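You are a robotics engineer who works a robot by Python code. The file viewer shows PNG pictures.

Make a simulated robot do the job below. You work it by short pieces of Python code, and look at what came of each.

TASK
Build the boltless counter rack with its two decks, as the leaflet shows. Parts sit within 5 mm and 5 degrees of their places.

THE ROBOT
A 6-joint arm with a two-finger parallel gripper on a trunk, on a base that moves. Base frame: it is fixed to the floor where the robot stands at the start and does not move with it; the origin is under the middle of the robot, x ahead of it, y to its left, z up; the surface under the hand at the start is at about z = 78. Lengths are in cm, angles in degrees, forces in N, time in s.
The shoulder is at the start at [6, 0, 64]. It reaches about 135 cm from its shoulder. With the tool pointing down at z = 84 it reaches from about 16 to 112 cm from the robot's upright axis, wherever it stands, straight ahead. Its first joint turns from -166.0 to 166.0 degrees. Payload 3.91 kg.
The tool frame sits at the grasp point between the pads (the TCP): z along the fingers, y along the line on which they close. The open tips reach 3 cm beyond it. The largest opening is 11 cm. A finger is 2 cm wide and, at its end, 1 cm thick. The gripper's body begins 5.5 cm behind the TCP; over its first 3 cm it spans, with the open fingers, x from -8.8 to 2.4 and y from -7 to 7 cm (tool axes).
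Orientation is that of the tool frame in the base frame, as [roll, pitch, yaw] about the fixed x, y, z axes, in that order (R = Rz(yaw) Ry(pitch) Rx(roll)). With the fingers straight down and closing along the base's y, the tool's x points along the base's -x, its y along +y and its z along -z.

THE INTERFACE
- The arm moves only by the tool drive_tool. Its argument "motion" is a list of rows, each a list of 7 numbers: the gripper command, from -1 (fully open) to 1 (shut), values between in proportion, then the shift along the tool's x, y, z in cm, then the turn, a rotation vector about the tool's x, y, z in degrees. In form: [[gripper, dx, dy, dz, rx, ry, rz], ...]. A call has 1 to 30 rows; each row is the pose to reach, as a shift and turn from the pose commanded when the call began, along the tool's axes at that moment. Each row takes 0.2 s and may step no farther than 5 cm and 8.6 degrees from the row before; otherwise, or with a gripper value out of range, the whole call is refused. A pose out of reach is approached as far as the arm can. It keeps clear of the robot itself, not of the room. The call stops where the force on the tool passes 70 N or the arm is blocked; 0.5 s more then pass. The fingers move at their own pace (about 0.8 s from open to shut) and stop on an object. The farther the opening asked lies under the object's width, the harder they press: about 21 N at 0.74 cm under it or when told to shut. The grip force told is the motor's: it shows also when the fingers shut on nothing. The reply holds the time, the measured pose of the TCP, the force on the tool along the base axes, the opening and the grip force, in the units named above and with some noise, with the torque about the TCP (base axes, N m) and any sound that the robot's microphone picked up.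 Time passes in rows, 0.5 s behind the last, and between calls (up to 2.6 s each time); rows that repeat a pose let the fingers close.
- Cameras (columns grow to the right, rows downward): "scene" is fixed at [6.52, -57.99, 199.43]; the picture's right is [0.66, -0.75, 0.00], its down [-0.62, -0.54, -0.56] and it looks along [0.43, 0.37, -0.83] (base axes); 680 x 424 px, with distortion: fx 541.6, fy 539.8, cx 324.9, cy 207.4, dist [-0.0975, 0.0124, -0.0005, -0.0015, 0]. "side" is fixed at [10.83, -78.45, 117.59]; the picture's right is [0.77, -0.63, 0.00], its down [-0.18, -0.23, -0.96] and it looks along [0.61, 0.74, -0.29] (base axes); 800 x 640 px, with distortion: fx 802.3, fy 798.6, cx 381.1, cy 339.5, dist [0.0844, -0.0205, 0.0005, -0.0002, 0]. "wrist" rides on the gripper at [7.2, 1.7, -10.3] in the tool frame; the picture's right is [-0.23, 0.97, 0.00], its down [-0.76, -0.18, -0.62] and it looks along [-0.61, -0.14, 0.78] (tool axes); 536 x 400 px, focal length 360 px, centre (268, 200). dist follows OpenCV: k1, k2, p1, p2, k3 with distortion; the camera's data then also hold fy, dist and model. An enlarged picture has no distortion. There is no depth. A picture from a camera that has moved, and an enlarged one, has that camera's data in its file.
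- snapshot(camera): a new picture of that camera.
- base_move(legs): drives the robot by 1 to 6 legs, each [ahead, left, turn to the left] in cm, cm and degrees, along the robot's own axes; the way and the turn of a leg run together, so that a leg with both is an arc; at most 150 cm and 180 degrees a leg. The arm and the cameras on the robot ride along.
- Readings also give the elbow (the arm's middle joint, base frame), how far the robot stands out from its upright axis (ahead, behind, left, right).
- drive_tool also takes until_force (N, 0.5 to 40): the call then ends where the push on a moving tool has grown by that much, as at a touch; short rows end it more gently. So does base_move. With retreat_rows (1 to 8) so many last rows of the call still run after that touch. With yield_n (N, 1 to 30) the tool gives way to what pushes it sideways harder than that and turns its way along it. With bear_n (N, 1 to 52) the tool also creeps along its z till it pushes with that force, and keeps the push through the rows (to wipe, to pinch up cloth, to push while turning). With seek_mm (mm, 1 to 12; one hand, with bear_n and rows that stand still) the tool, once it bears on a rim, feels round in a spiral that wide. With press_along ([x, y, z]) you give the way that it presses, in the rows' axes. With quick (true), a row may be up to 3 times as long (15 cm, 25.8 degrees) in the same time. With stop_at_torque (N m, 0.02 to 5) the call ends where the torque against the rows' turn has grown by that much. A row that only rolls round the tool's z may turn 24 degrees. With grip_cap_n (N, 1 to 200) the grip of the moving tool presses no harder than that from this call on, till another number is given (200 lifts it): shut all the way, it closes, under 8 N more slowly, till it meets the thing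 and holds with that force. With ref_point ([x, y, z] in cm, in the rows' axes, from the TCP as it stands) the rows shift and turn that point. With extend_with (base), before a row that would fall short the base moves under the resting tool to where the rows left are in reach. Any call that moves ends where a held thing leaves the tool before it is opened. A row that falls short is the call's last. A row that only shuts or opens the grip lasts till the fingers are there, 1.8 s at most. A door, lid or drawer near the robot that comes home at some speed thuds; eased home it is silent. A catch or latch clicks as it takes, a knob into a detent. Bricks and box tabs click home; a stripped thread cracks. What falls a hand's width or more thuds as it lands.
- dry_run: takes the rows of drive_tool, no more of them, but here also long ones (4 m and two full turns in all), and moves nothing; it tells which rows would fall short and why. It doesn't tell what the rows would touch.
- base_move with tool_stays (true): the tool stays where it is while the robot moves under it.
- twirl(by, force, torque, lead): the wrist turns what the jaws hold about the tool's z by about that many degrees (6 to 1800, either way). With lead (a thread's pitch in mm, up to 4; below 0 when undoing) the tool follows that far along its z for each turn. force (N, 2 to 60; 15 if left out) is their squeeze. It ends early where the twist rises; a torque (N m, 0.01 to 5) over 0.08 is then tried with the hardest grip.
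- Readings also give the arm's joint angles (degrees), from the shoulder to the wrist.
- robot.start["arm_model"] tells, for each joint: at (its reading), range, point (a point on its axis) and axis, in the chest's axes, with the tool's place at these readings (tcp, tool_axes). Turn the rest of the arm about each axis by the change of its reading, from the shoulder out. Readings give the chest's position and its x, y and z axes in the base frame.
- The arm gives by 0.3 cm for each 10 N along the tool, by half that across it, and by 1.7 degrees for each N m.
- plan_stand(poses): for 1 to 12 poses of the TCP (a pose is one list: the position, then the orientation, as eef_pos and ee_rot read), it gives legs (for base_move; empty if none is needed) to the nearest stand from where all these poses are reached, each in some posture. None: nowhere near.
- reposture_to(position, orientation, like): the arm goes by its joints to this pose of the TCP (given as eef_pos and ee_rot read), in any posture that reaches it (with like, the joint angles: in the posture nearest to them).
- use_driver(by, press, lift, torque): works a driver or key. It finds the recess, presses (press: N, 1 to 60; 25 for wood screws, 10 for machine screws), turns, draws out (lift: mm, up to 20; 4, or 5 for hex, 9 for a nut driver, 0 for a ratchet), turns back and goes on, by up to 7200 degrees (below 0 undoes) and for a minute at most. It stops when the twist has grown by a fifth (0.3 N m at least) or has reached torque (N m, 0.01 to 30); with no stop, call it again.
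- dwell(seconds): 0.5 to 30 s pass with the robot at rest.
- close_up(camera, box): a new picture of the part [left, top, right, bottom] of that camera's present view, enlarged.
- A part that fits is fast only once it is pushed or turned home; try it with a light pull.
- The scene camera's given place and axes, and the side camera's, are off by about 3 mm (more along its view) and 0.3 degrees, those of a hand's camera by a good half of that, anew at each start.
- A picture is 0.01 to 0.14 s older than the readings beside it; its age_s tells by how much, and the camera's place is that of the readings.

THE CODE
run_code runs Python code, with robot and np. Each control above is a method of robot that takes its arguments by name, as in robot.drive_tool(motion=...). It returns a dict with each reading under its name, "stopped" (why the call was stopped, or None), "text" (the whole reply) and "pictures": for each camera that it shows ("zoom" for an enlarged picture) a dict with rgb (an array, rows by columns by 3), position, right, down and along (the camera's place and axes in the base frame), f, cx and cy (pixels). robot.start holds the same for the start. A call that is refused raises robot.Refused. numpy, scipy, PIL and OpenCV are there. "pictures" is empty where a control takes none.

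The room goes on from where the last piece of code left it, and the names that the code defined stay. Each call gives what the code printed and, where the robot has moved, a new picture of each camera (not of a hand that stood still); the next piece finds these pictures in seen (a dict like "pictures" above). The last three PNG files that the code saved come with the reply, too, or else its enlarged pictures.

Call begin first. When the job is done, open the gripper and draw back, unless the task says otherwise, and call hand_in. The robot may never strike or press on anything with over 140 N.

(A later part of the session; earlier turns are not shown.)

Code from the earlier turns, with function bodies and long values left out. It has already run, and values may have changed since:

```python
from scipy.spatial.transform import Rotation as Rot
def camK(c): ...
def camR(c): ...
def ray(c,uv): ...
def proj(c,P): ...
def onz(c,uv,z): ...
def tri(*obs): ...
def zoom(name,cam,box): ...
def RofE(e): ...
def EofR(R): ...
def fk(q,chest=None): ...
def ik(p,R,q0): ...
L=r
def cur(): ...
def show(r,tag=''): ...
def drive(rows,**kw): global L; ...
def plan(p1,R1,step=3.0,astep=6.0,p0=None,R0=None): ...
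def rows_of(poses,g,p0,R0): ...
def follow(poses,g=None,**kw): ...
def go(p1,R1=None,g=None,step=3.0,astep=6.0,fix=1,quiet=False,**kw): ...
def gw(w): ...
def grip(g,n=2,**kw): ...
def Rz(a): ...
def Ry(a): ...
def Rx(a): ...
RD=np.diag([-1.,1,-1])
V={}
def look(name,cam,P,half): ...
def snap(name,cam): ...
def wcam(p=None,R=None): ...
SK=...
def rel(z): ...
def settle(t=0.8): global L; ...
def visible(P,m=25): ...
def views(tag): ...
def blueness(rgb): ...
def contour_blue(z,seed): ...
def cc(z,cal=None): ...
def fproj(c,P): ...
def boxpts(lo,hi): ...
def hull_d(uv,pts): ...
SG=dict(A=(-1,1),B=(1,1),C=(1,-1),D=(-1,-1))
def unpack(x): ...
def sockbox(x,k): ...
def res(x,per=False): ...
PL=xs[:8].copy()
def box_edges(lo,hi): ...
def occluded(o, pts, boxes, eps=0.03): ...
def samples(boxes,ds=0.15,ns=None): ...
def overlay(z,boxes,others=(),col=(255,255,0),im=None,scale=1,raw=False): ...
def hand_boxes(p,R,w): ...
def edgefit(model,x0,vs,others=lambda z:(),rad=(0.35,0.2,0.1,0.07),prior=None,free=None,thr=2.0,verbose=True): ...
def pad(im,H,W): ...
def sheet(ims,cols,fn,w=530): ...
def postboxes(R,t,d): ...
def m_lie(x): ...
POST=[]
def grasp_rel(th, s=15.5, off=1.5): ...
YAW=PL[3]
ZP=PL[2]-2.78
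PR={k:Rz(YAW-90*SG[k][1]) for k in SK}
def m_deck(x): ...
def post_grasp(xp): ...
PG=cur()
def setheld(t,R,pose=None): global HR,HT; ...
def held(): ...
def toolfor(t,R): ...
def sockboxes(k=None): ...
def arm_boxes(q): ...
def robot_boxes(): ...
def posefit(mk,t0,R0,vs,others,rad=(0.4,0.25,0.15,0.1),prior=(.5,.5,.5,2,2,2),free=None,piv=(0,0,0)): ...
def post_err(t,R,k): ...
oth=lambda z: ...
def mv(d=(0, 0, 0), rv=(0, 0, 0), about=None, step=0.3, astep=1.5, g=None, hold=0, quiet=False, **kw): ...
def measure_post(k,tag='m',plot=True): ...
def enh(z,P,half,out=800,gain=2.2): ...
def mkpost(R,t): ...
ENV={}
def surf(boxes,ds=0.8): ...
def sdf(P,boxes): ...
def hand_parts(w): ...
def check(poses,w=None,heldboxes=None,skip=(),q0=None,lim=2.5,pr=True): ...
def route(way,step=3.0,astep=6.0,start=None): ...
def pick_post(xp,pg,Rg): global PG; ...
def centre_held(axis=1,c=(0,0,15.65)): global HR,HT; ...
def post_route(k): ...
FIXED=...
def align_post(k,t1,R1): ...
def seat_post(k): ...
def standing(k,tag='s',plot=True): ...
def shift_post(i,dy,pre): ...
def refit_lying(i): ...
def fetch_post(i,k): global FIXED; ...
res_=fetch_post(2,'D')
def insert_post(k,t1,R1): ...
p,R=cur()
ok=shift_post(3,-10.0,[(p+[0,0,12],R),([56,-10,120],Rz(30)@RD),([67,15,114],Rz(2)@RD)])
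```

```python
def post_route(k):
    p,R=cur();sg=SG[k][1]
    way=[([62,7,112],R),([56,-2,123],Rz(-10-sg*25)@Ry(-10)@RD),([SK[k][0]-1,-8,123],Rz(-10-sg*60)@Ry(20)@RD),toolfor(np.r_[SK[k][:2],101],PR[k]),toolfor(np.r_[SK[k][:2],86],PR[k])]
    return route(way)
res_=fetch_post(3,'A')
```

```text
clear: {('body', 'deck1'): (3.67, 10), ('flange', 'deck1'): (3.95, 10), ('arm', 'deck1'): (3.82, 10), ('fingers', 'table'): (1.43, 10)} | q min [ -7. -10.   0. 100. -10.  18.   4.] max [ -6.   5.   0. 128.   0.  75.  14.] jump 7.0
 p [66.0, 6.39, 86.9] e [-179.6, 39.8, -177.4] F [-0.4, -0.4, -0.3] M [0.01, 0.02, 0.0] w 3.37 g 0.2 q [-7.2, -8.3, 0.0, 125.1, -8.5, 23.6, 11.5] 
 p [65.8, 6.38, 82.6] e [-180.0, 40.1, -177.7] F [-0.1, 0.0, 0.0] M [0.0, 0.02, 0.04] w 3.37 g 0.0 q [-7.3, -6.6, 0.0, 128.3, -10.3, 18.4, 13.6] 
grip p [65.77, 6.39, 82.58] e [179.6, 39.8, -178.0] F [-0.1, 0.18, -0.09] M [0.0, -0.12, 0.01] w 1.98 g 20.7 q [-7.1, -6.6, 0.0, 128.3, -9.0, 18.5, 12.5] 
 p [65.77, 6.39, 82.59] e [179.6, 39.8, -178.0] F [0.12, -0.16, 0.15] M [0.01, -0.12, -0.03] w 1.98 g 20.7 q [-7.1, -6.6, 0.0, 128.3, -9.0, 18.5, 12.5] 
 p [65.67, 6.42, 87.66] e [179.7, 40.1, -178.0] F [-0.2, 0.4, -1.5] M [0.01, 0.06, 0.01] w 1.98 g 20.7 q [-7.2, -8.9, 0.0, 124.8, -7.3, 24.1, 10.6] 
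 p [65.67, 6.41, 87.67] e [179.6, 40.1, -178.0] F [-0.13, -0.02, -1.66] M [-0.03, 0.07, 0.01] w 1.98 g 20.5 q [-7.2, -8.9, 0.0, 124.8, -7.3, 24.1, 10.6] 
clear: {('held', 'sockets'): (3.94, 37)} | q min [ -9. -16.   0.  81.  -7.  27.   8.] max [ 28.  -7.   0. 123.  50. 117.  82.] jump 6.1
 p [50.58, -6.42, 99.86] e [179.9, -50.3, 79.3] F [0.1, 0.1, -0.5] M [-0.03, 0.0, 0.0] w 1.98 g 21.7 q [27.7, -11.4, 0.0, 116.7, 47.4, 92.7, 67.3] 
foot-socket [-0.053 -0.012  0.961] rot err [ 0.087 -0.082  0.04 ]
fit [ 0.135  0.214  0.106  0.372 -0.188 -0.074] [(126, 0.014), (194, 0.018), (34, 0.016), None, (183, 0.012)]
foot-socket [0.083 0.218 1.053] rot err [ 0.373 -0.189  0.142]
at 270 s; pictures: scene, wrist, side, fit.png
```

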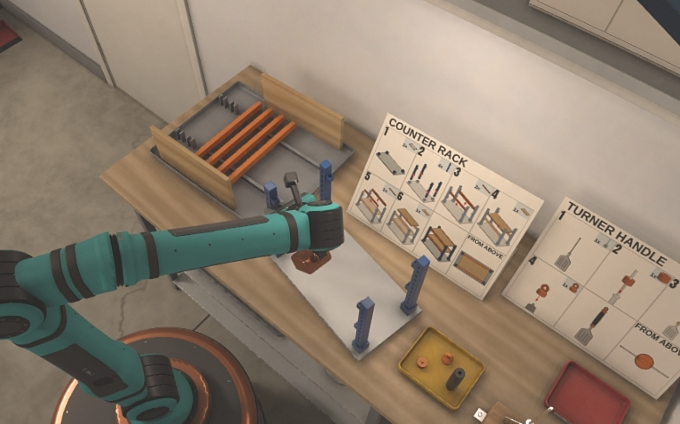

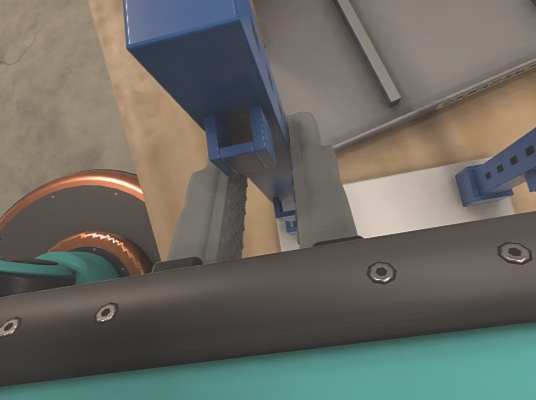

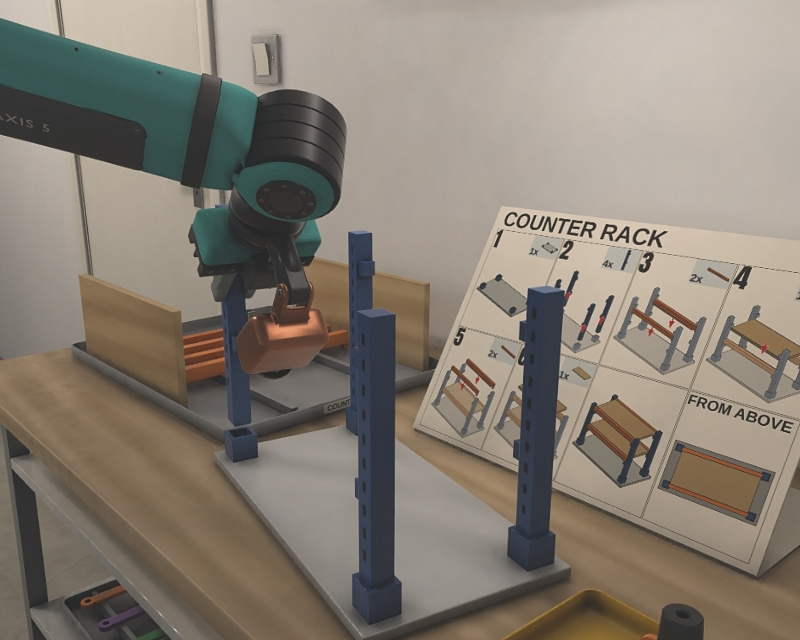

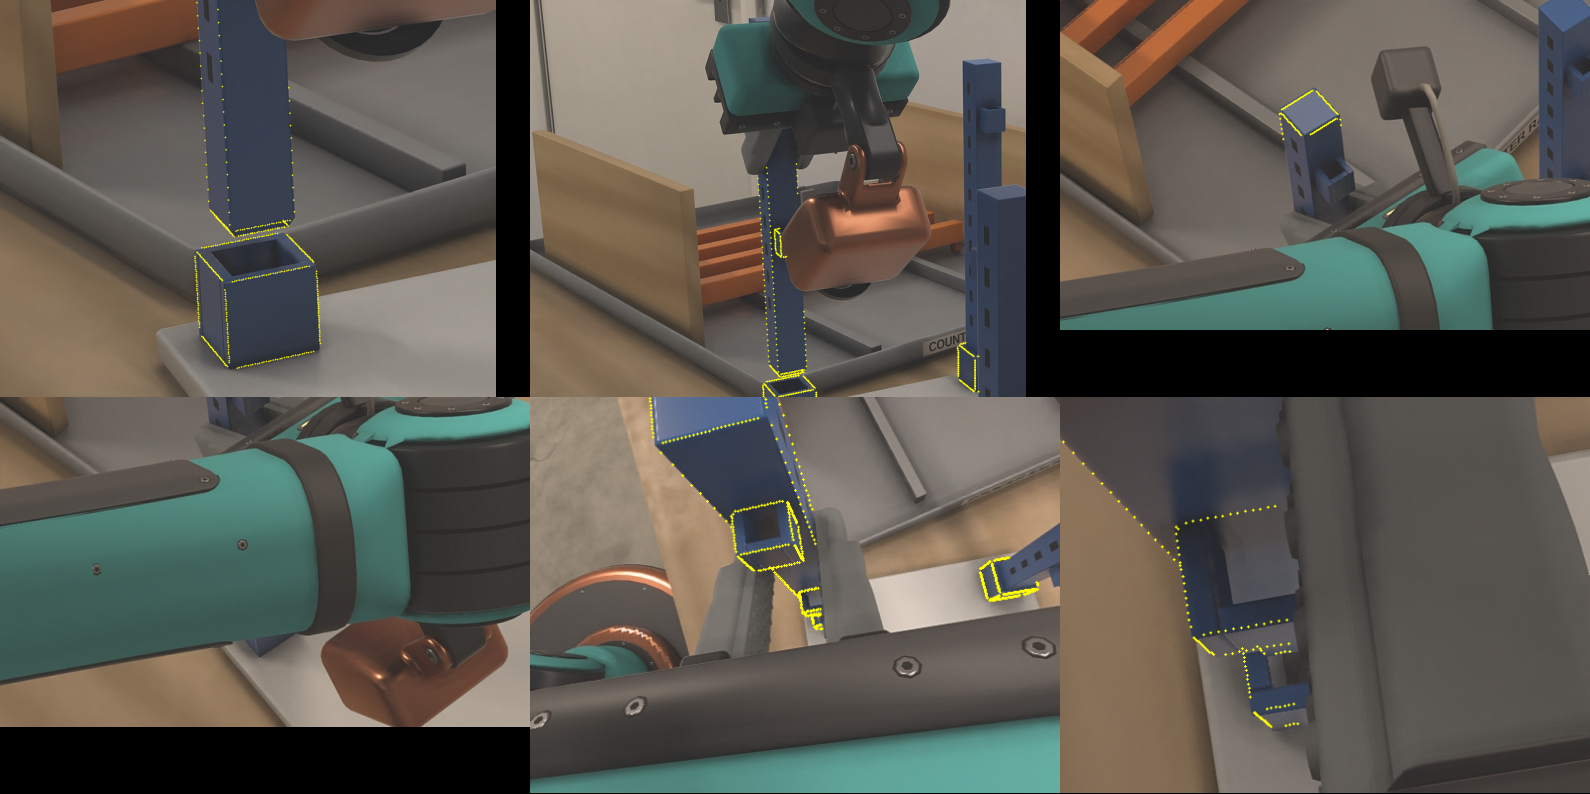

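```python
insert_post('A',*res_)
```

```text
p [50.59, -6.46, 99.74] e [-179.6, -49.8, 78.6] F [-0.2, 0.0, -1.8] M [-0.04, -0.01, -0.02] w 1.98 g 20.7 q [27.8, -11.5, 0.0, 116.7, 47.1, 92.5, 67.9] 
 p [50.66, -6.63, 97.43] e [-179.6, -50.0, 78.6] F [0.2, -0.1, -1.7] M [-0.02, 0.0, 0.02] w 1.98 g 20.8 q [27.9, -10.9, 0.0, 118.7, 47.1, 90.9, 65.8] 
 p [50.67, -6.64, 97.45] e [-179.6, -50.0, 78.6] F [0.14, 0.25, -1.17] M [-0.02, 0.0, 0.01] w 1.98 g 20.9 q [27.9, -10.9, 0.0, 118.7, 47.1, 90.9, 65.8] 
[ 0.074 -0.089 -1.354]
 p [50.61, -6.53, 95.83] e [-179.4, -50.1, 78.6] F [0.1, -0.1, 0.8] M [-0.05, 0.04, 0.02] w 1.98 g 21.0 q [27.9, -10.4, 0.0, 119.9, 47.1, 89.9, 64.7] STOP stopped in row 14: the force on the tool changed by as much as was asked; the commanded pose now lies on the row's line, as far along as the tool got
depth [-0.022  0.058 -2.97 ]
 p [50.61, -6.56, 95.82] e [-179.5, -50.1, 78.5] F [-0.22, -0.85, 6.45] M [-0.01, 0.1, 0.0] w 1.98 g 21.2 q [27.9, -10.4, 0.0, 119.9, 47.2, 90.0, 64.6] 
 p [50.6, -6.48, 95.83] e [-179.5, -50.0, 78.6] F [-0.14, -0.81, 1.68] M [-0.08, -0.02, -0.03] w 1.98 g 21.6 q [27.8, -10.5, 0.0, 120.0, 47.1, 89.8, 64.7] 
grip p [50.64, -6.57, 95.89] e [-179.4, -50.0, 78.5] F [-0.3, -0.23, 0.18] M [-0.01, -0.01, -0.03] w 4.46 g 0.2 q [27.8, -10.5, 0.0, 120.0, 47.1, 89.8, 64.7] 
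 p [49.51, -11.66, 100.2] e [-179.4, -50.0, 78.5] F [-1.1, 0.0, -0.4] M [-0.03, -0.03, -0.01] w 4.46 g 0.1 q [33.9, -9.7, 0.0, 114.5, 45.3, 97.2, 64.1] 
 p [49.68, -11.84, 106.35] e [-179.4, -49.9, 78.3] F [0.5, -0.1, 0.3] M [-0.01, 0.0, 0.01] w 4.46 g 0.0 q [33.9, -10.4, 0.0, 108.8, 46.0, 101.6, 68.7] 
fit [-0.029  0.015  0.015 -0.062 -0.016 -0.176] [(315, 0.001), (157, 0.006), None]
foot-socket [-0.029  0.015 -2.765] rot err [-0.062 -0.016 -0.176]
top [-0.036  0.041 24.015]
at 287 s; pictures: scene, wrist, side, fit.png
```

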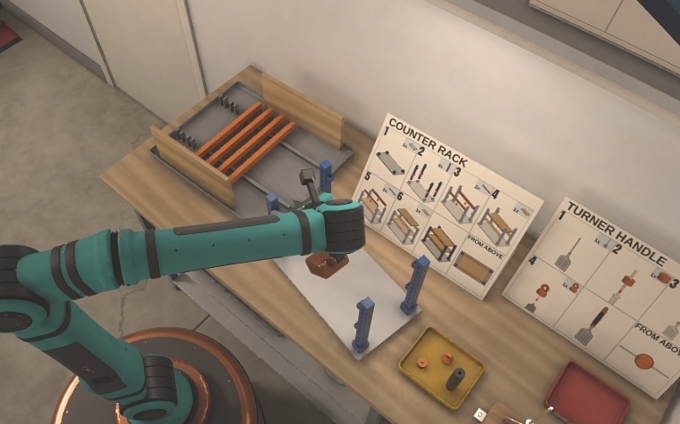

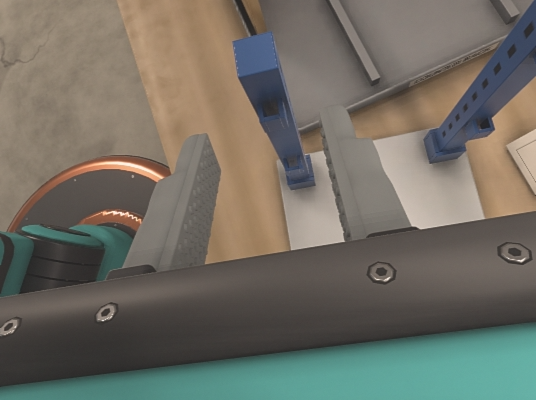

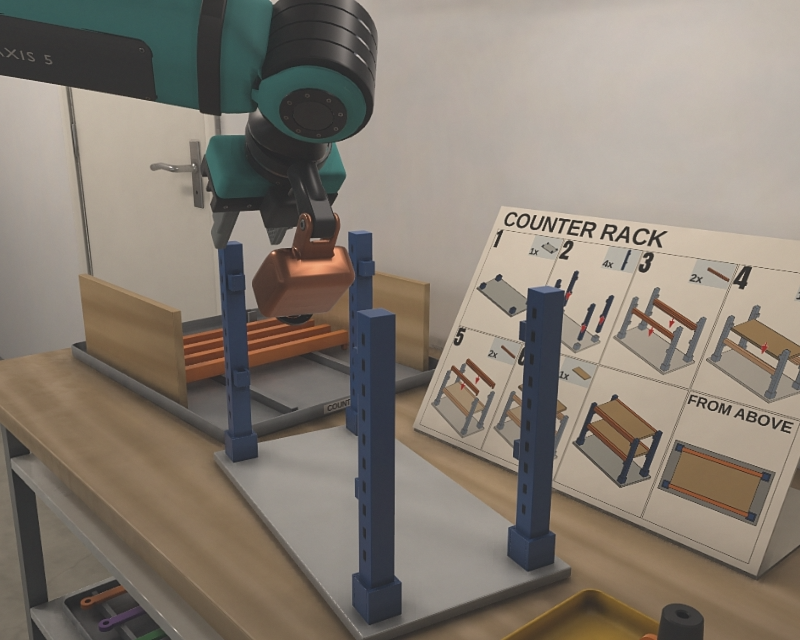

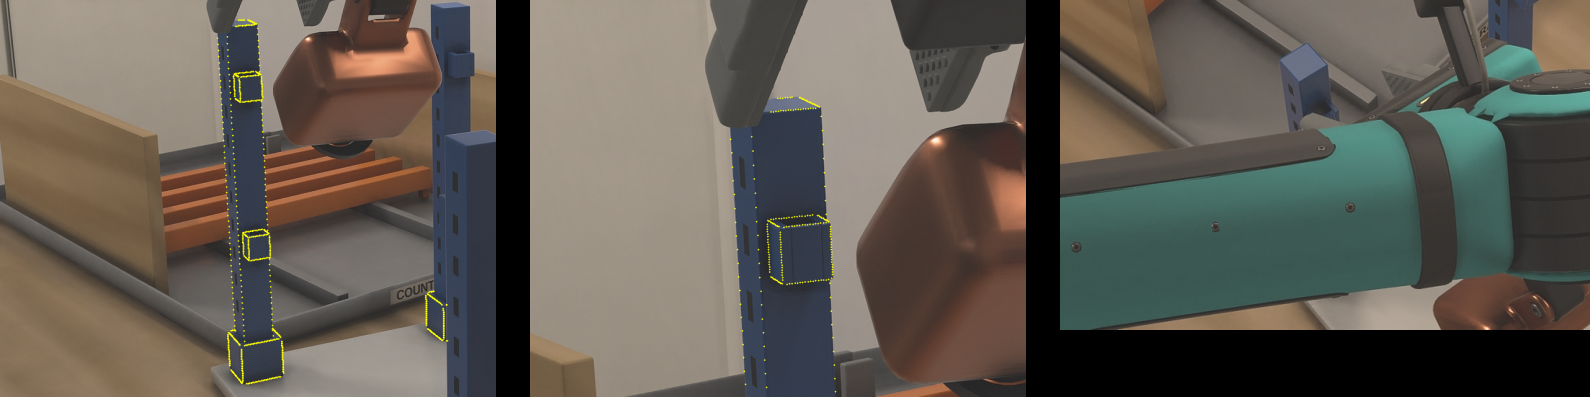

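```python
look('b_s1','side',[83,21,80.5],3.5);look('b_s2','side',[70,24,81],14);look('b_c1','scene',[70,28,81],13);look('b_c2','scene',[82,26,81],6)
p,R=cur()
way=[(p+[0,0,12],R),([56,0,120],Rz(-40)@RD),([68,30,112],Rz(2)@RD),([66,36,100],Rz(-50)@RD)]
ps=route(way);b,Q=check(ps,w=11,lim=4)
if not b or min(v[0] for v in b.values())>1.5:
    follow(ps[:4]);follow(ps[4:],g=-1)
    V['b_w1']=settle();look('b_w1z','wrist',[78,30,81],8)
sheet([V[n]['rgb'] for n in ['b_s1','b_s2','b_c1','b_c2']],2,'fit.png',800)
```

```text
clear: {} | q min [-31. -10.   0.  73.  -0.  84.  24.] max [ 34.  10.   0. 106.  49. 110.  81.] jump 6.4
at 298 s; pictures: scene, wrist, side, fit.png
```

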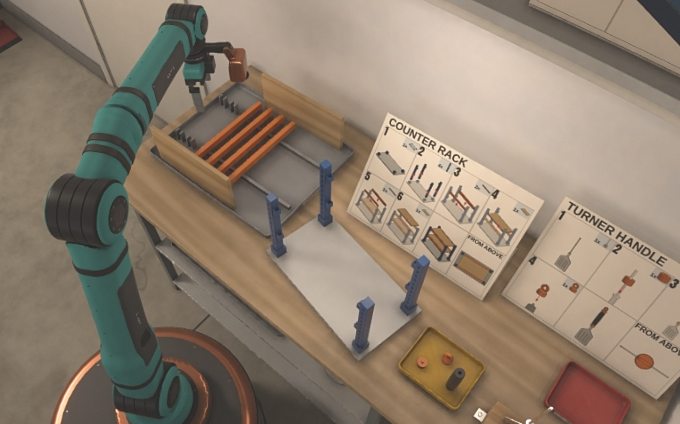

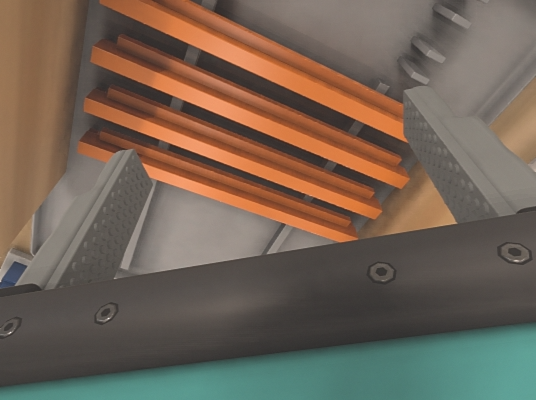

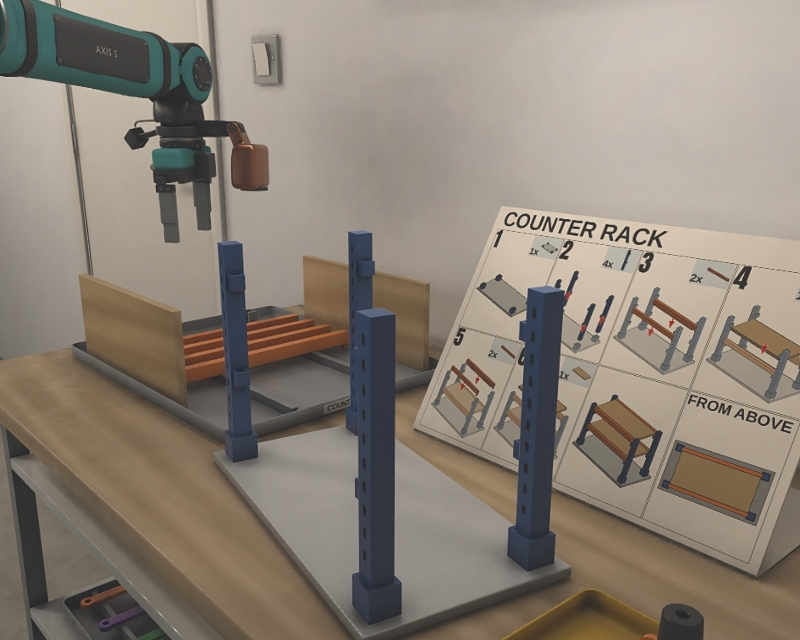

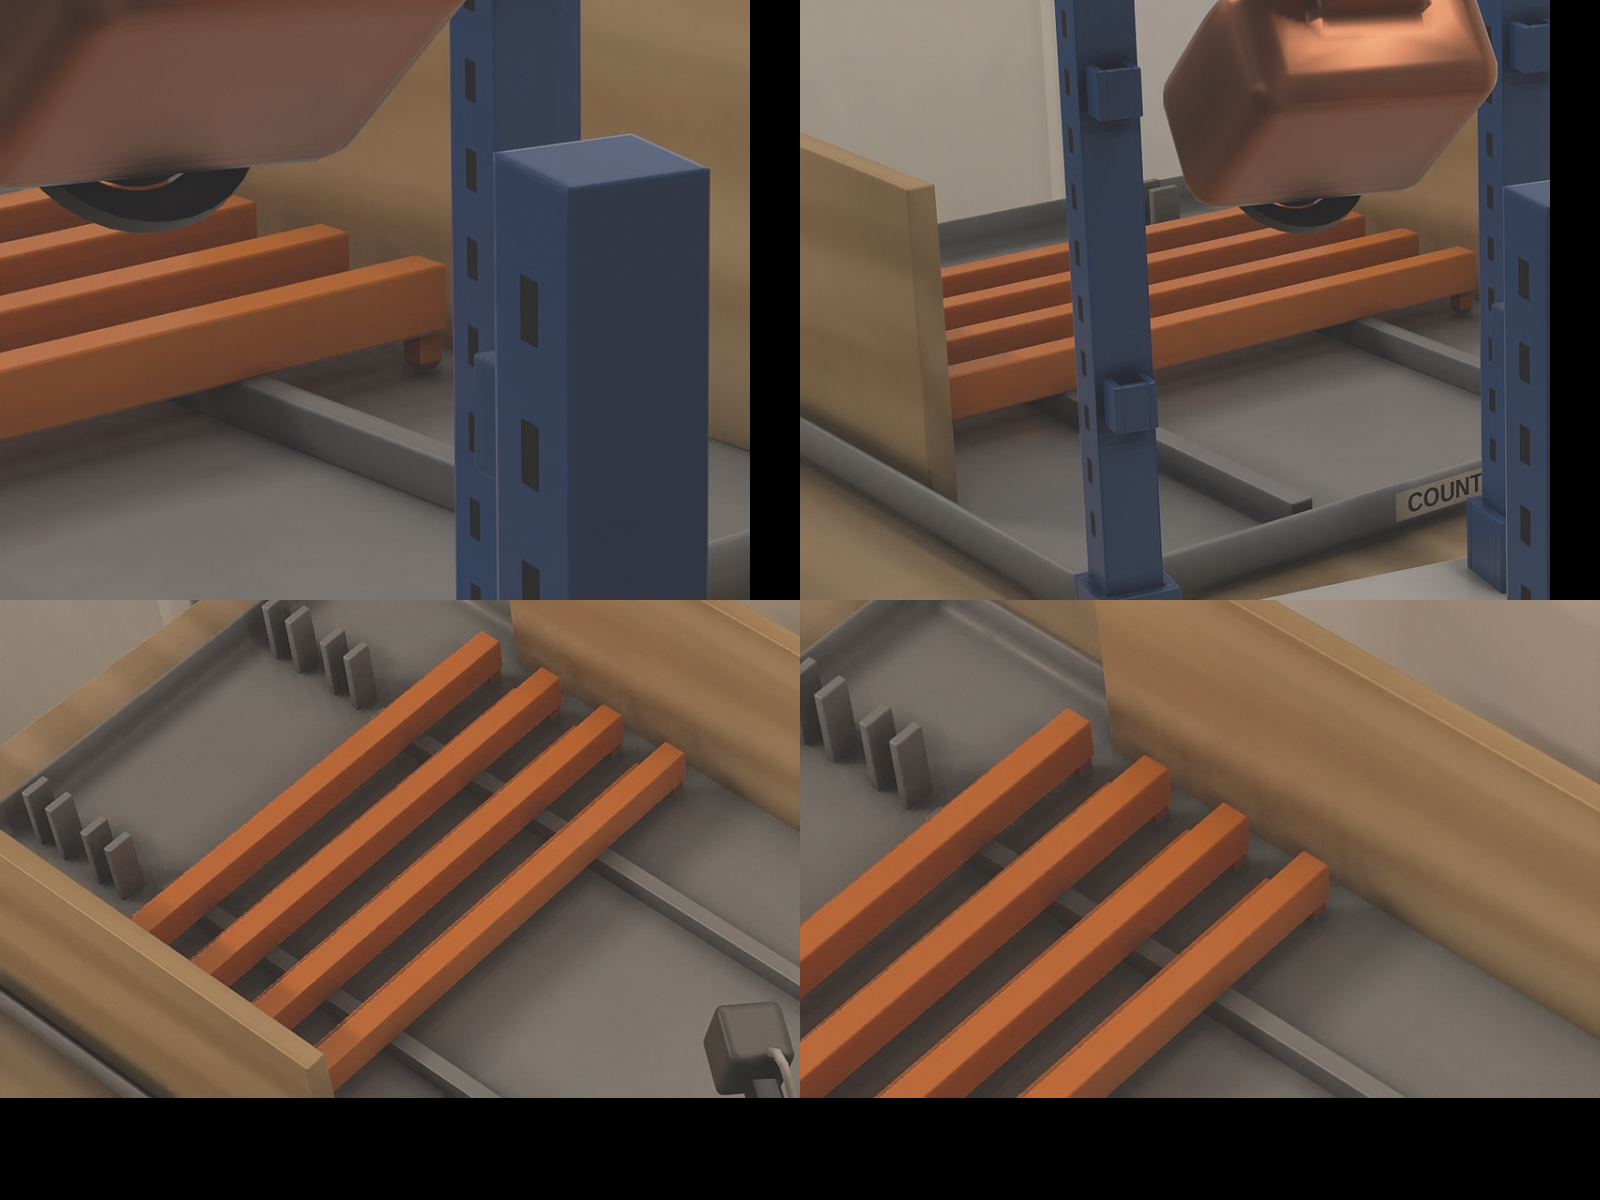

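```python
look('b_s3','side',[83,21,80.5],3.5)
go([76,42,97],Rz(-88)@RD,fix=0);V['b_w2']=settle();look('b_w2z','wrist',[83,34,80.5],3.5);look('b_w2y','wrist',[78,29,80.5],9)
go([62,42,100],Rz(-88)@RD,fix=0);V['b_w3']=settle();look('b_w3z','wrist',[56,33,80.5],4)
sheet([V[n]['rgb'] for n in ['b_s3','b_w2z','b_w2y','b_w3z']],2,'fit.png',800)
```

```text
p [75.91, 42.02, 97.04] e [179.7, 0.1, 92.1] F [-1.1, -0.5, 0.2] M [-0.02, -0.03, 0.04] w 11.0 g 0.0 q [-31.1, 21.4, 0.0, 73.0, -0.3, 85.1, 119.0] 
 p [62.15, 41.97, 100.14] e [-179.9, -0.2, 92.1] F [0.1, -0.5, -0.5] M [0.02, 0.0, 0.01] w 11.0 g 0.0 q [-36.8, 9.8, 0.0, 85.8, 0.2, 84.1, 124.7]
at 303 s; pictures: scene, wrist, side, fit.png
```

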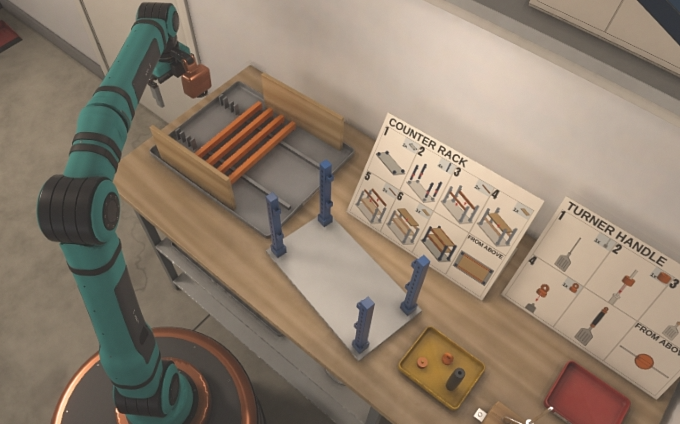

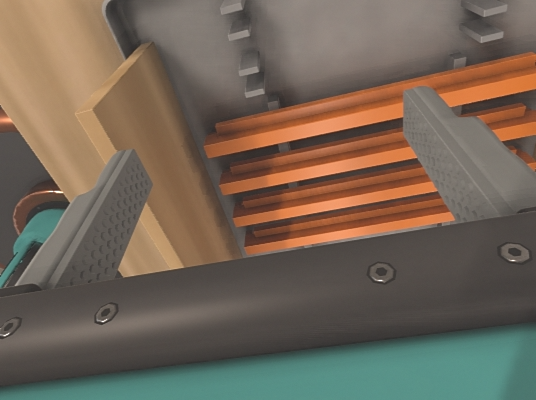

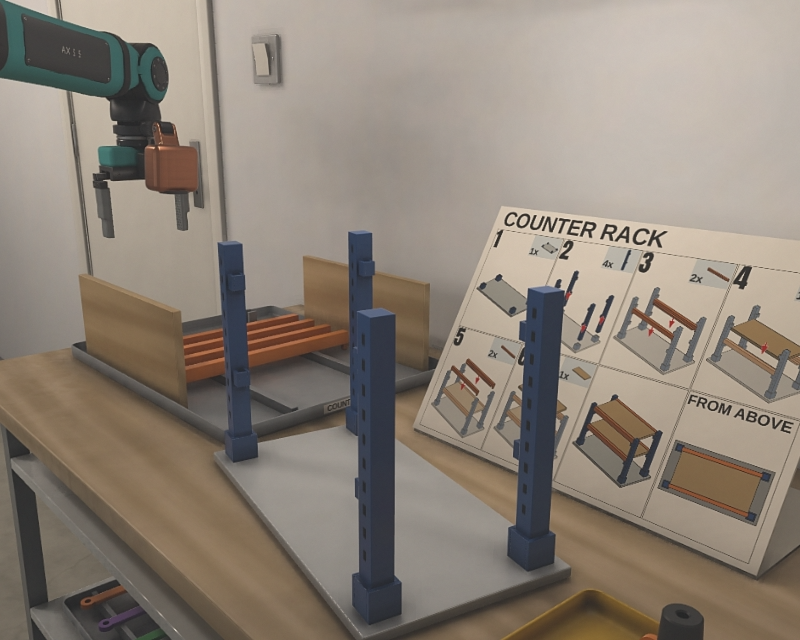

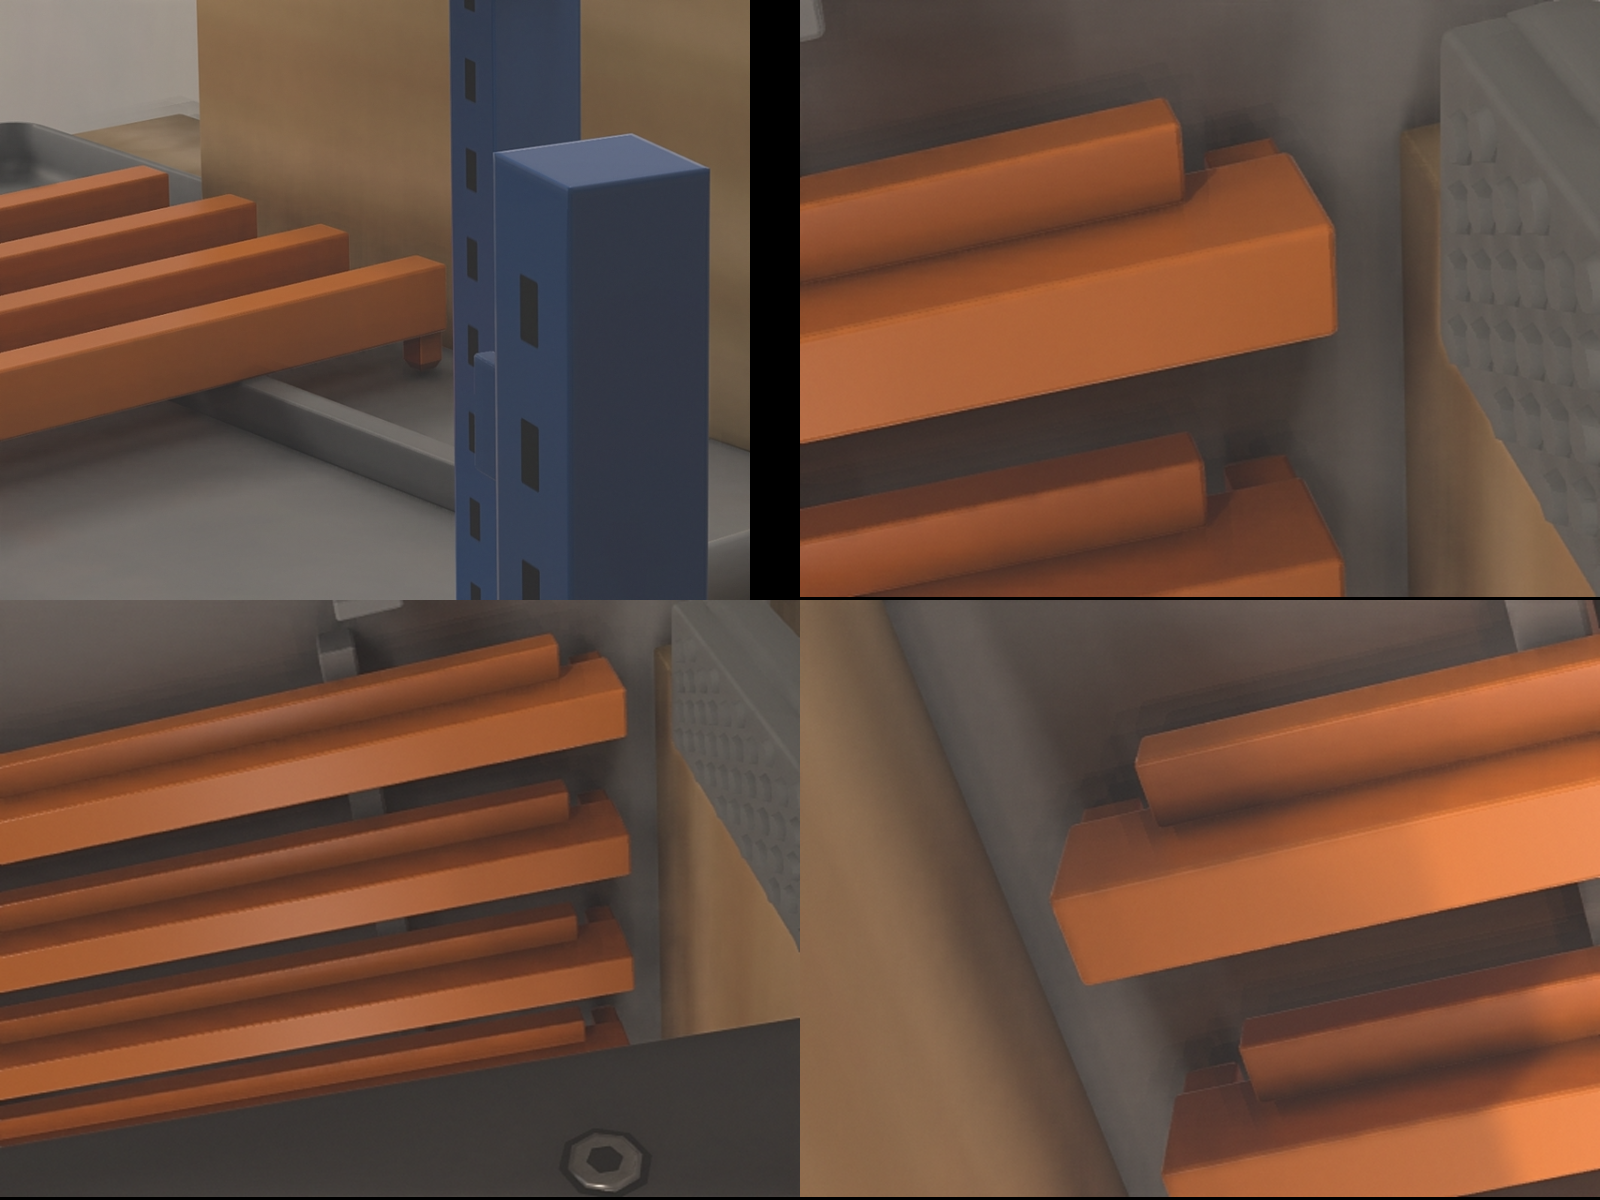

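```python
def beamboxes(R,t,d):
    Lb,wb,hb_,lw,lh,ll,t0,t1,tw,td=d
    return [([-Lb/2,-wb/2,0],[Lb/2,wb/2,hb_],R,t),([-ll/2,wb/2,0],[ll/2,wb/2+lw,lh],R,t),
            ([t0,-tw/2,-td],[t1,tw/2,0],R,t),([-t1,-tw/2,-td],[-t0,tw/2,0],R,t)]
look('b_c3','scene',[70,28,81],13);look('b_s4','side',[70,24,81],10)
c1=cc(V['b_c1']);
def k_(n,u): return (cc(V[n]),u)
s=680/800
print(tri(k_('b_c1',(684*s,(752-600)*s)),k_('b_s3',(445*800/750,265*800/750))))
print(tri(k_('b_c1',(500*s,(641-600)*s)),k_('b_s3',(168*800/750,175*800/750))))
s=536/800
print([onz(cc(V['b_w2z']),((u-800)*s,v*s),81.85) for u,v in [(1333,226),(1338,333)]],[onz(cc(V['b_w3z']),((u-800)*s,(v-600)*s),81.85) for u,v in [(1052,903),(1086,985)]])
```

```text
(array([84.98 , 20.726, 81.823]), [0.01, 0.01])
(array([84.436, 34.197, 81.789]), [0.01, 0.01])
[array([84.377, 35.441, 81.85 ]), array([84.451, 34.088, 81.85 ])] [array([54.566, 34.291, 81.85 ]), array([54.626, 33.019, 81.85 ])]
at 303 s; pictures: 398_zoom.png, 399_zoom.png
```

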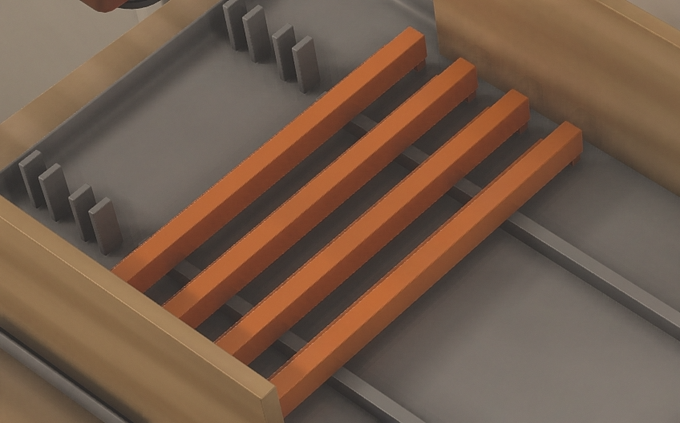

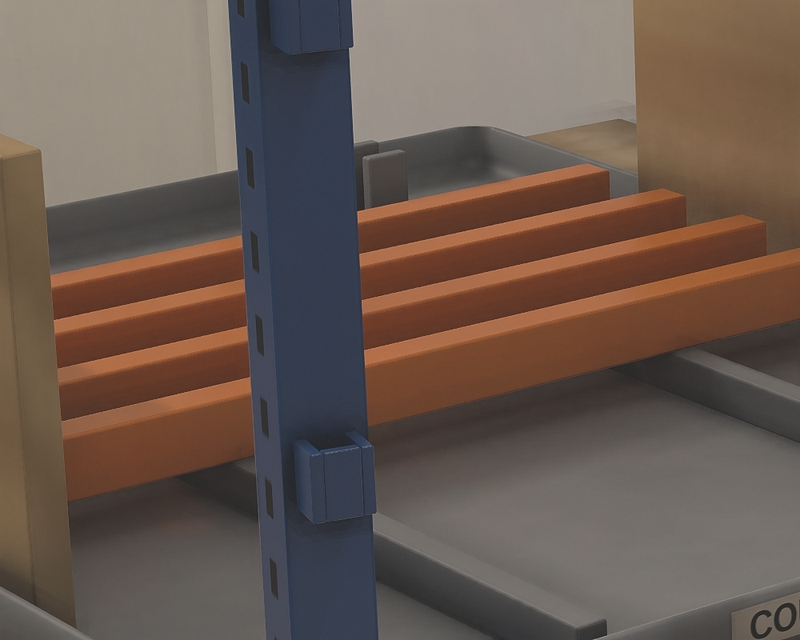

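```python
def m_beams(x):
    o=[]
    for i in range(4): o+=beamboxes(Rz(x[3*i+2]),np.r_[x[3*i:3*i+2],x[12]],x[13:23])
    return o
xb=np.r_[np.ravel([[70.03-0.178*i,20.75+4.5*i,2.27] for i in range(4)]),79.885,29.85,1.4,2.0,1.0,0.8,27.2,14.1,14.85,0.75,1.2]
envall=lambda skip=(): [b for n,e in ENV.items() if n.startswith(('post','deck','beam','shelf','sock')) and n not in skip for b in e]
def oth_(z): return (hand_boxes(z['p'],z['R'],11)[:5] if z['cam']=='wrist' else [])+envall()
vs=[V[n] for n in ['b_s3','b_s4','b_c3','b_c2','b_w2z','b_w2y','b_w3z','b_w1']]
xb=edgefit(m_beams,xb,vs,others=oth_,rad=(0.3,0.2,0.15,0.1,0.08),prior=[0.5]*23)
print(xb[:12].reshape(4,3),xb[12],xb[13:])
sheet([overlay(z,m_beams(xb),oth_(z)) for z in vs[:1]+vs[2:3]+vs[4:]],3,'fit.png')
e=enh(V['b_s3'],[84.3,21.3,79.8],1.3,gain=1.8);sheet([e['rgb'],overlay(e,m_beams(xb))],2,'fit2.png',700)
```

```text
fit [69.981 20.69   2.314 69.809 25.188  2.32  69.641 29.687  2.335 69.463
 34.187  2.328 79.961 29.806  1.393  1.922  0.975  0.708 27.189 13.92
 15.044  0.593  1.119] [(276, 0.012), (426, 0.015), (1024, 0.005), (732, 0.002), (189, 0.009), (809, 0.003), (124, 0.022), (1318, 0.045)]
[[69.981 20.69   2.314]
 [69.809 25.188  2.32 ]
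 [69.641 29.687  2.335]
 [69.463 34.187  2.328]] 79.96129233667578 [29.806  1.393  1.922  0.975  0.708 27.189 13.92  15.044  0.593  1.119]
at 303 s; pictures: fit.png, fit2.png
```

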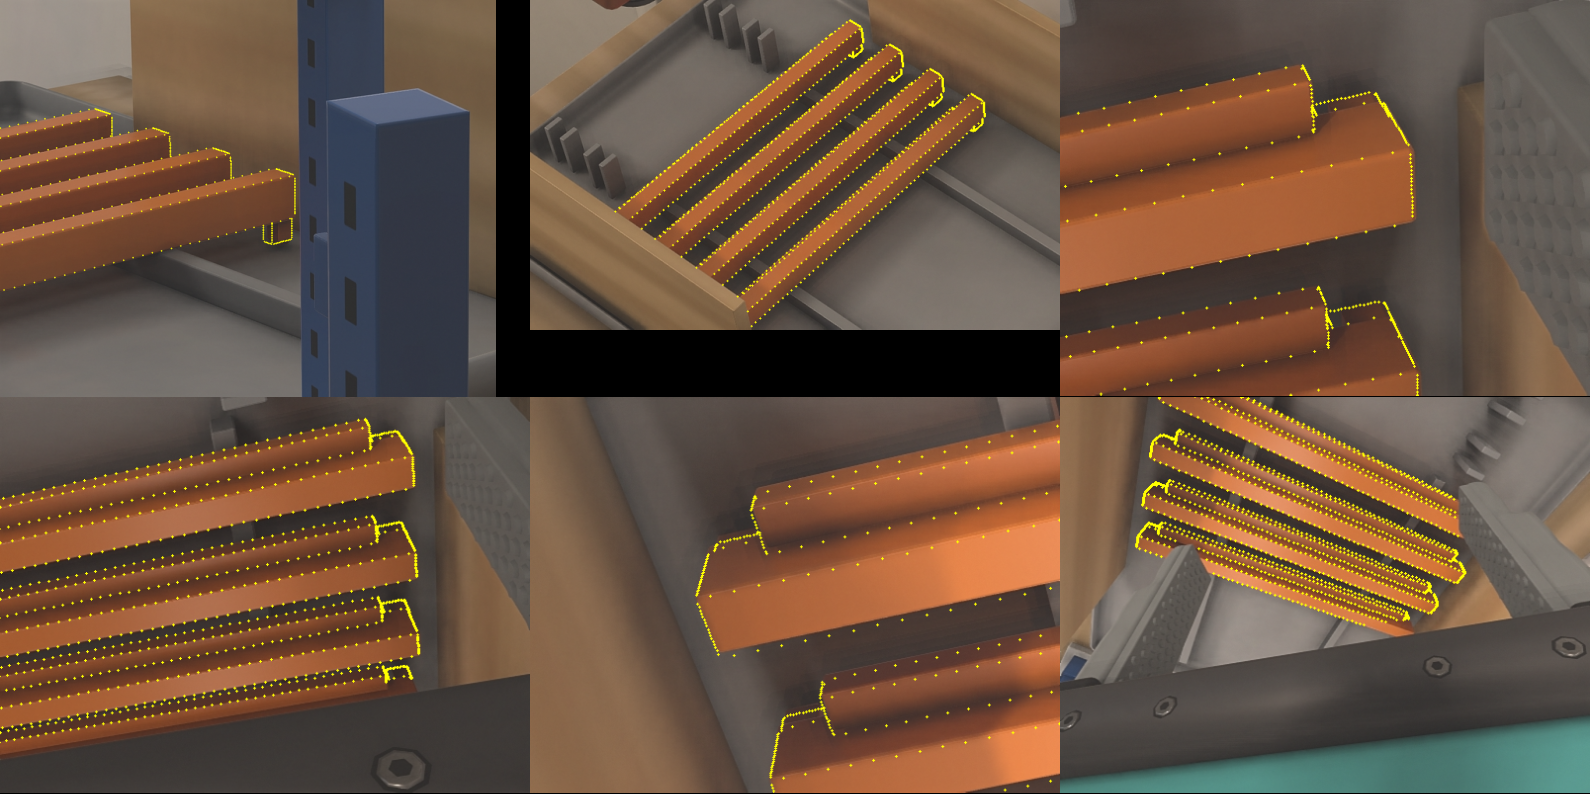

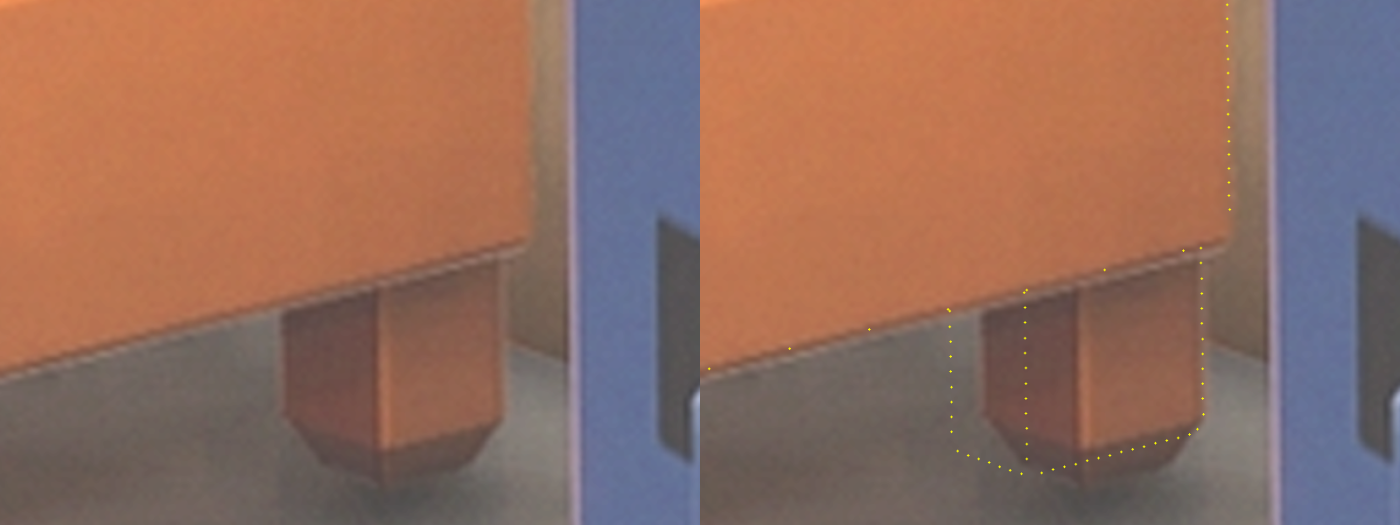

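```python
BD=np.array([29.8,1.4,2.0,1.0,0.8,27.2,14.13,14.9,0.77,1.05])
mkbeam=lambda R,t: beamboxes(R,t,BD)
BE=[(np.r_[xb[3*i:3*i+2],79.885],Rz(xb[3*i+2])) for i in range(4)]
for i in range(4): ENV['lie%d'%i]=mkbeam(BE[i][1],BE[i][0])
def beam_grasp(i):
    t,R=BE[i]; return t+R@np.array([-1.3,0.5,2.5]),R@RD
def pick_beam(i,pre):
    global PG
    pg,Rg=beam_grasp(i)
    ps=route(pre+[(pg+[0,0,18],Rg),(pg+[0,0,4.2],Rg)])
    b,Q=check(ps,w=3.3,lim=3)
    if b and min(v[0] for v in b.values())<0.8: return False
    check([(pg,Rg)],w=3.3,lim=3,q0=Q[-1])
    follow(ps,g=gw(3.3));go(pg+[0,0,3.6],Rg,fix=1)
    V['h1']=settle()
    r=go(pg,Rg,step=0.6,fix=0,until_force=5)
    if r['stopped']: return False
    grip(1.0,4);settle();show(L);PG=cur()
    setheld(*BE[i],PG);centre_held(1,(-1.3,0.5,0.4))
    ENV.pop('lie%d'%i)
    mv([0,0,4],step=0.8);V['g1']=settle();show(L);return True
p,R=cur()
ok=pick_beam(0,[([66,30,104],Rz(-30)@RD)])
```

```text
clear: {('fingers', 'lie0'): (1.71, 20), ('fingers', 'lie1'): (1.76, 20)} | q min [-36.   6.   0.  85.  -0.  69.  16.] max [-19.  10.   0. 102.   0.  87. 118.] jump 6.9
clear: {('fingers', 'table'): (1.09, 0), ('fingers', 'lie0'): (0.45, 0), ('fingers', 'lie1'): (0.6, 0)} | q min [-19.  10.   0. 105.  -0.  65.  16.] max [-19.  10.   0. 105.  -0.  65.  16.] jump 0
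 p [68.6, 21.18, 85.97] e [-179.8, -0.2, -177.3] F [0.0, -0.5, -0.3] M [0.03, 0.03, -0.02] w 3.3 g 0.1 q [-18.7, 8.2, 0.0, 102.7, -0.1, 69.2, 16.0] 
 p [68.45, 20.93, 82.35] e [179.9, 0.0, -177.7] F [-0.1, 0.2, 0.3] M [-0.04, 0.0, -0.04] w 3.3 g 0.0 q [-18.6, 9.0, 0.0, 105.6, 0.1, 65.1, 16.4] 
grip p [68.46, 20.93, 82.34] e [179.9, 0.0, -177.7] F [0.0, 0.0, 1.15] M [0.0, 0.17, 0.05] w 2.37 g 21.0 q [-18.6, 9.0, 0.0, 105.6, 0.1, 65.1, 16.4] 
 p [68.46, 20.93, 82.35] e [179.9, 0.1, -177.7] F [-0.41, -0.05, 1.28] M [0.03, -0.27, -0.01] w 2.37 g 20.6 q [-18.6, 9.0, 0.0, 105.6, 0.1, 65.1, 16.4] 
 p [68.48, 21.09, 86.34] e [180.0, -0.1, -177.7] F [-0.1, -0.5, -0.6] M [-0.01, 0.0, 0.0] w 2.37 g 21.3 q [-18.7, 7.9, 0.0, 102.7, 0.0, 69.2, 16.5] 
 p [68.49, 21.09, 86.35] e [180.0, -0.1, -177.7] F [0.13, 0.08, -1.47] M [-0.02, 0.04, 0.0] w 2.37 g 20.9 q [-18.7, 7.9, 0.0, 102.7, 0.0, 69.2, 16.5]
at 316 s; pictures: scene, wrist, side
```

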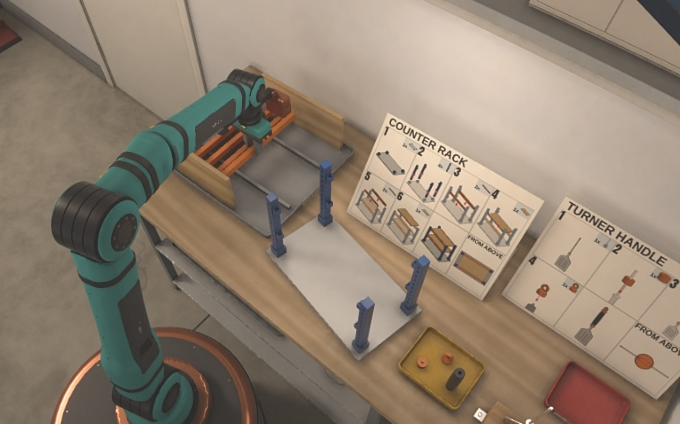

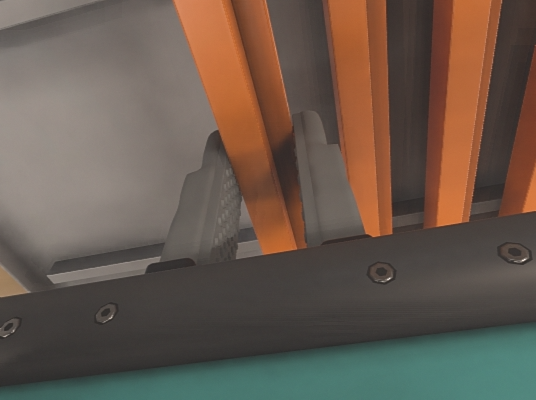

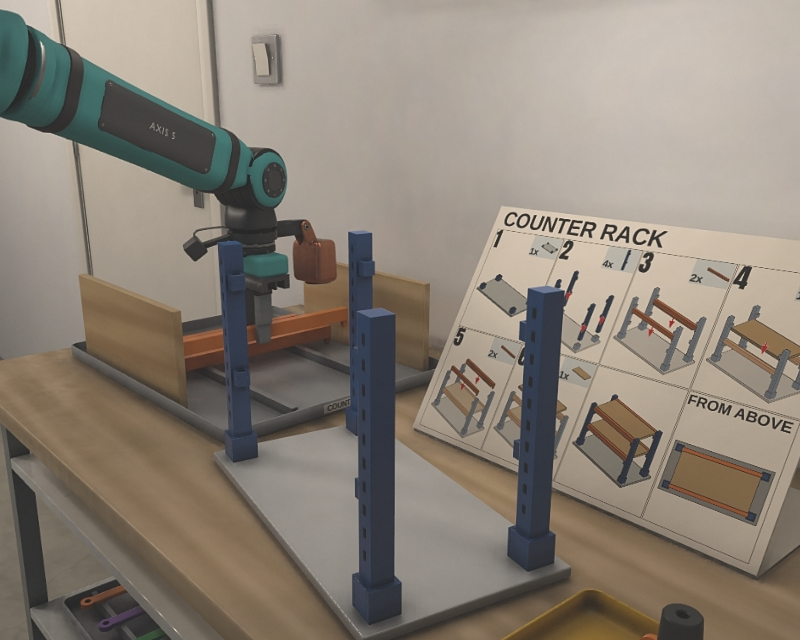

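```python
RR=Rz(YAW);RO=np.r_[PL[:2],ZP]
rk=lambda x,y,z: RO+RR@np.array([x,y,z],float)
irk=lambda P: RR.T@(np.array(P)-RO)
BR={1:RR@Rz(90),-1:RR@Rz(-90)}
def beam_rep(t,R,sd):
    e1,e2=irk(t+R@[14.9,0,0]),irk(t-R@[14.9,0,0])
    if e1[1]<e2[1]: e1,e2=e2,e1
    print('beam centre',irk(t),'+y end',e1,'-y end',e2,'rot(rack axes)',RR.T@np.degrees(Rot.from_matrix(R@BR[sd].T).as_rotvec()))
def measure_beam(sd,tag='m',plot=True,rad=(0.4,0.25,0.15,0.1)):
    V[tag]=settle();t,R=held();e1,e2=t+R@[14.4,0,0.3],t-R@[14.4,0,0.3]
    if irk(e1)[1]<irk(e2)[1]: e1,e2=e2,e1
    look(tag+'a','side',e1,3.5);look(tag+'b','side',e2,3.5);look(tag+'c','scene',e1,5);look(tag+'d','scene',e2,5);look(tag+'e','side',t,11)
    rb=robot_boxes();ev=envall();oth=lambda z: (rb[:5] if z['cam']=='wrist' else rb)+ev
    vs=[V[tag+n] for n in ['a','b','e','c','d','']]
    beam_rep(t,R,sd)
    t1,R1=posefit(mkbeam,t,R,vs,oth,rad=rad,prior=(.4,.4,.4,1,1,1));beam_rep(t1,R1,sd)
    if plot: sheet([overlay(z,[b for n,e in ENV.items() if n.startswith('post') for b in e],oth(z)+mkbeam(R1,t1),col=(0,255,0),im=overlay(z,mkbeam(R1,t1),oth(z))) for z in vs],3,'fit.png')
    return t1,R1
def carry_beam(sd,h,inset):
    p,R=cur()
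    way=[(p+[0,0,12],R),([64,14,113],Rz(sd*15)@R),toolfor(rk(sd*(7.5-inset),0,30),BR[sd]),toolfor(rk(sd*(7.5-inset),0,h),BR[sd])]
    ps=route(way);b,Q=check(ps,heldboxes=mkbeam(HR,HT),lim=3,skip=['lie1','lie2','lie3'])
    return ps,(not b or min(v[0] for v in b.values())>0.9)
ps,ok=carry_beam(1,13.2,4.0)
if ok:
    follow(ps[:-6]);go(*ps[-7],fix=0);go(*ps[-1],step=1.5,fix=0,until_force=6)
    t1,R1=measure_beam(1)
```

```text
clear: {('held', 'deck1'): (1.81, 0), ('held', 'deck2'): (1.76, 1), ('held', 'postB'): (2.3, 25), ('held', 'postC'): (2.34, 26), ('copper', 'postB'): (2.24, 28)} | q min [ -19.   -4.    0.   83.   -0.   72. -104.] max [ 25.   8.   0. 105.   0.  96.  16.] jump 7.8
 p [58.15, -23.75, 111.72] e [179.8, 0.3, -100.9] F [0.3, 0.2, -1.3] M [-0.04, 0.0, 0.01] w 2.37 g 20.7 q [24.7, -1.7, 0.0, 87.1, 0.3, 94.6, -103.7] 
 p [58.16, -23.84, 94.85] e [-179.8, 0.0, -100.9] F [-0.5, 0.7, -0.2] M [-0.03, 0.05, 0.01] w 2.37 g 21.4 q [24.6, -2.0, 0.0, 105.1, 0.1, 76.6, -103.7] 
beam centre [ 3.651  0.058 13.102] +y end [ 3.698 14.958 13.076] -y end [  3.603 -14.842  13.128] rot(rack axes) [-0.1   -0.2   -0.184]
fit [ 0.088 -0.07  -0.119 -0.174 -0.659  0.214] [(113, 0.015), (196, 0.026), (329, 0.019), None, (204, 0.01), (80, 0.015)]
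beam centre [ 3.75   0.006 12.983] +y end [ 3.743 14.905 12.945] -y end [  3.758 -14.894  13.021] rot(rack axes) [-0.146 -0.88   0.03 ]
at 331 s; pictures: scene, wrist, side, fit.png
```

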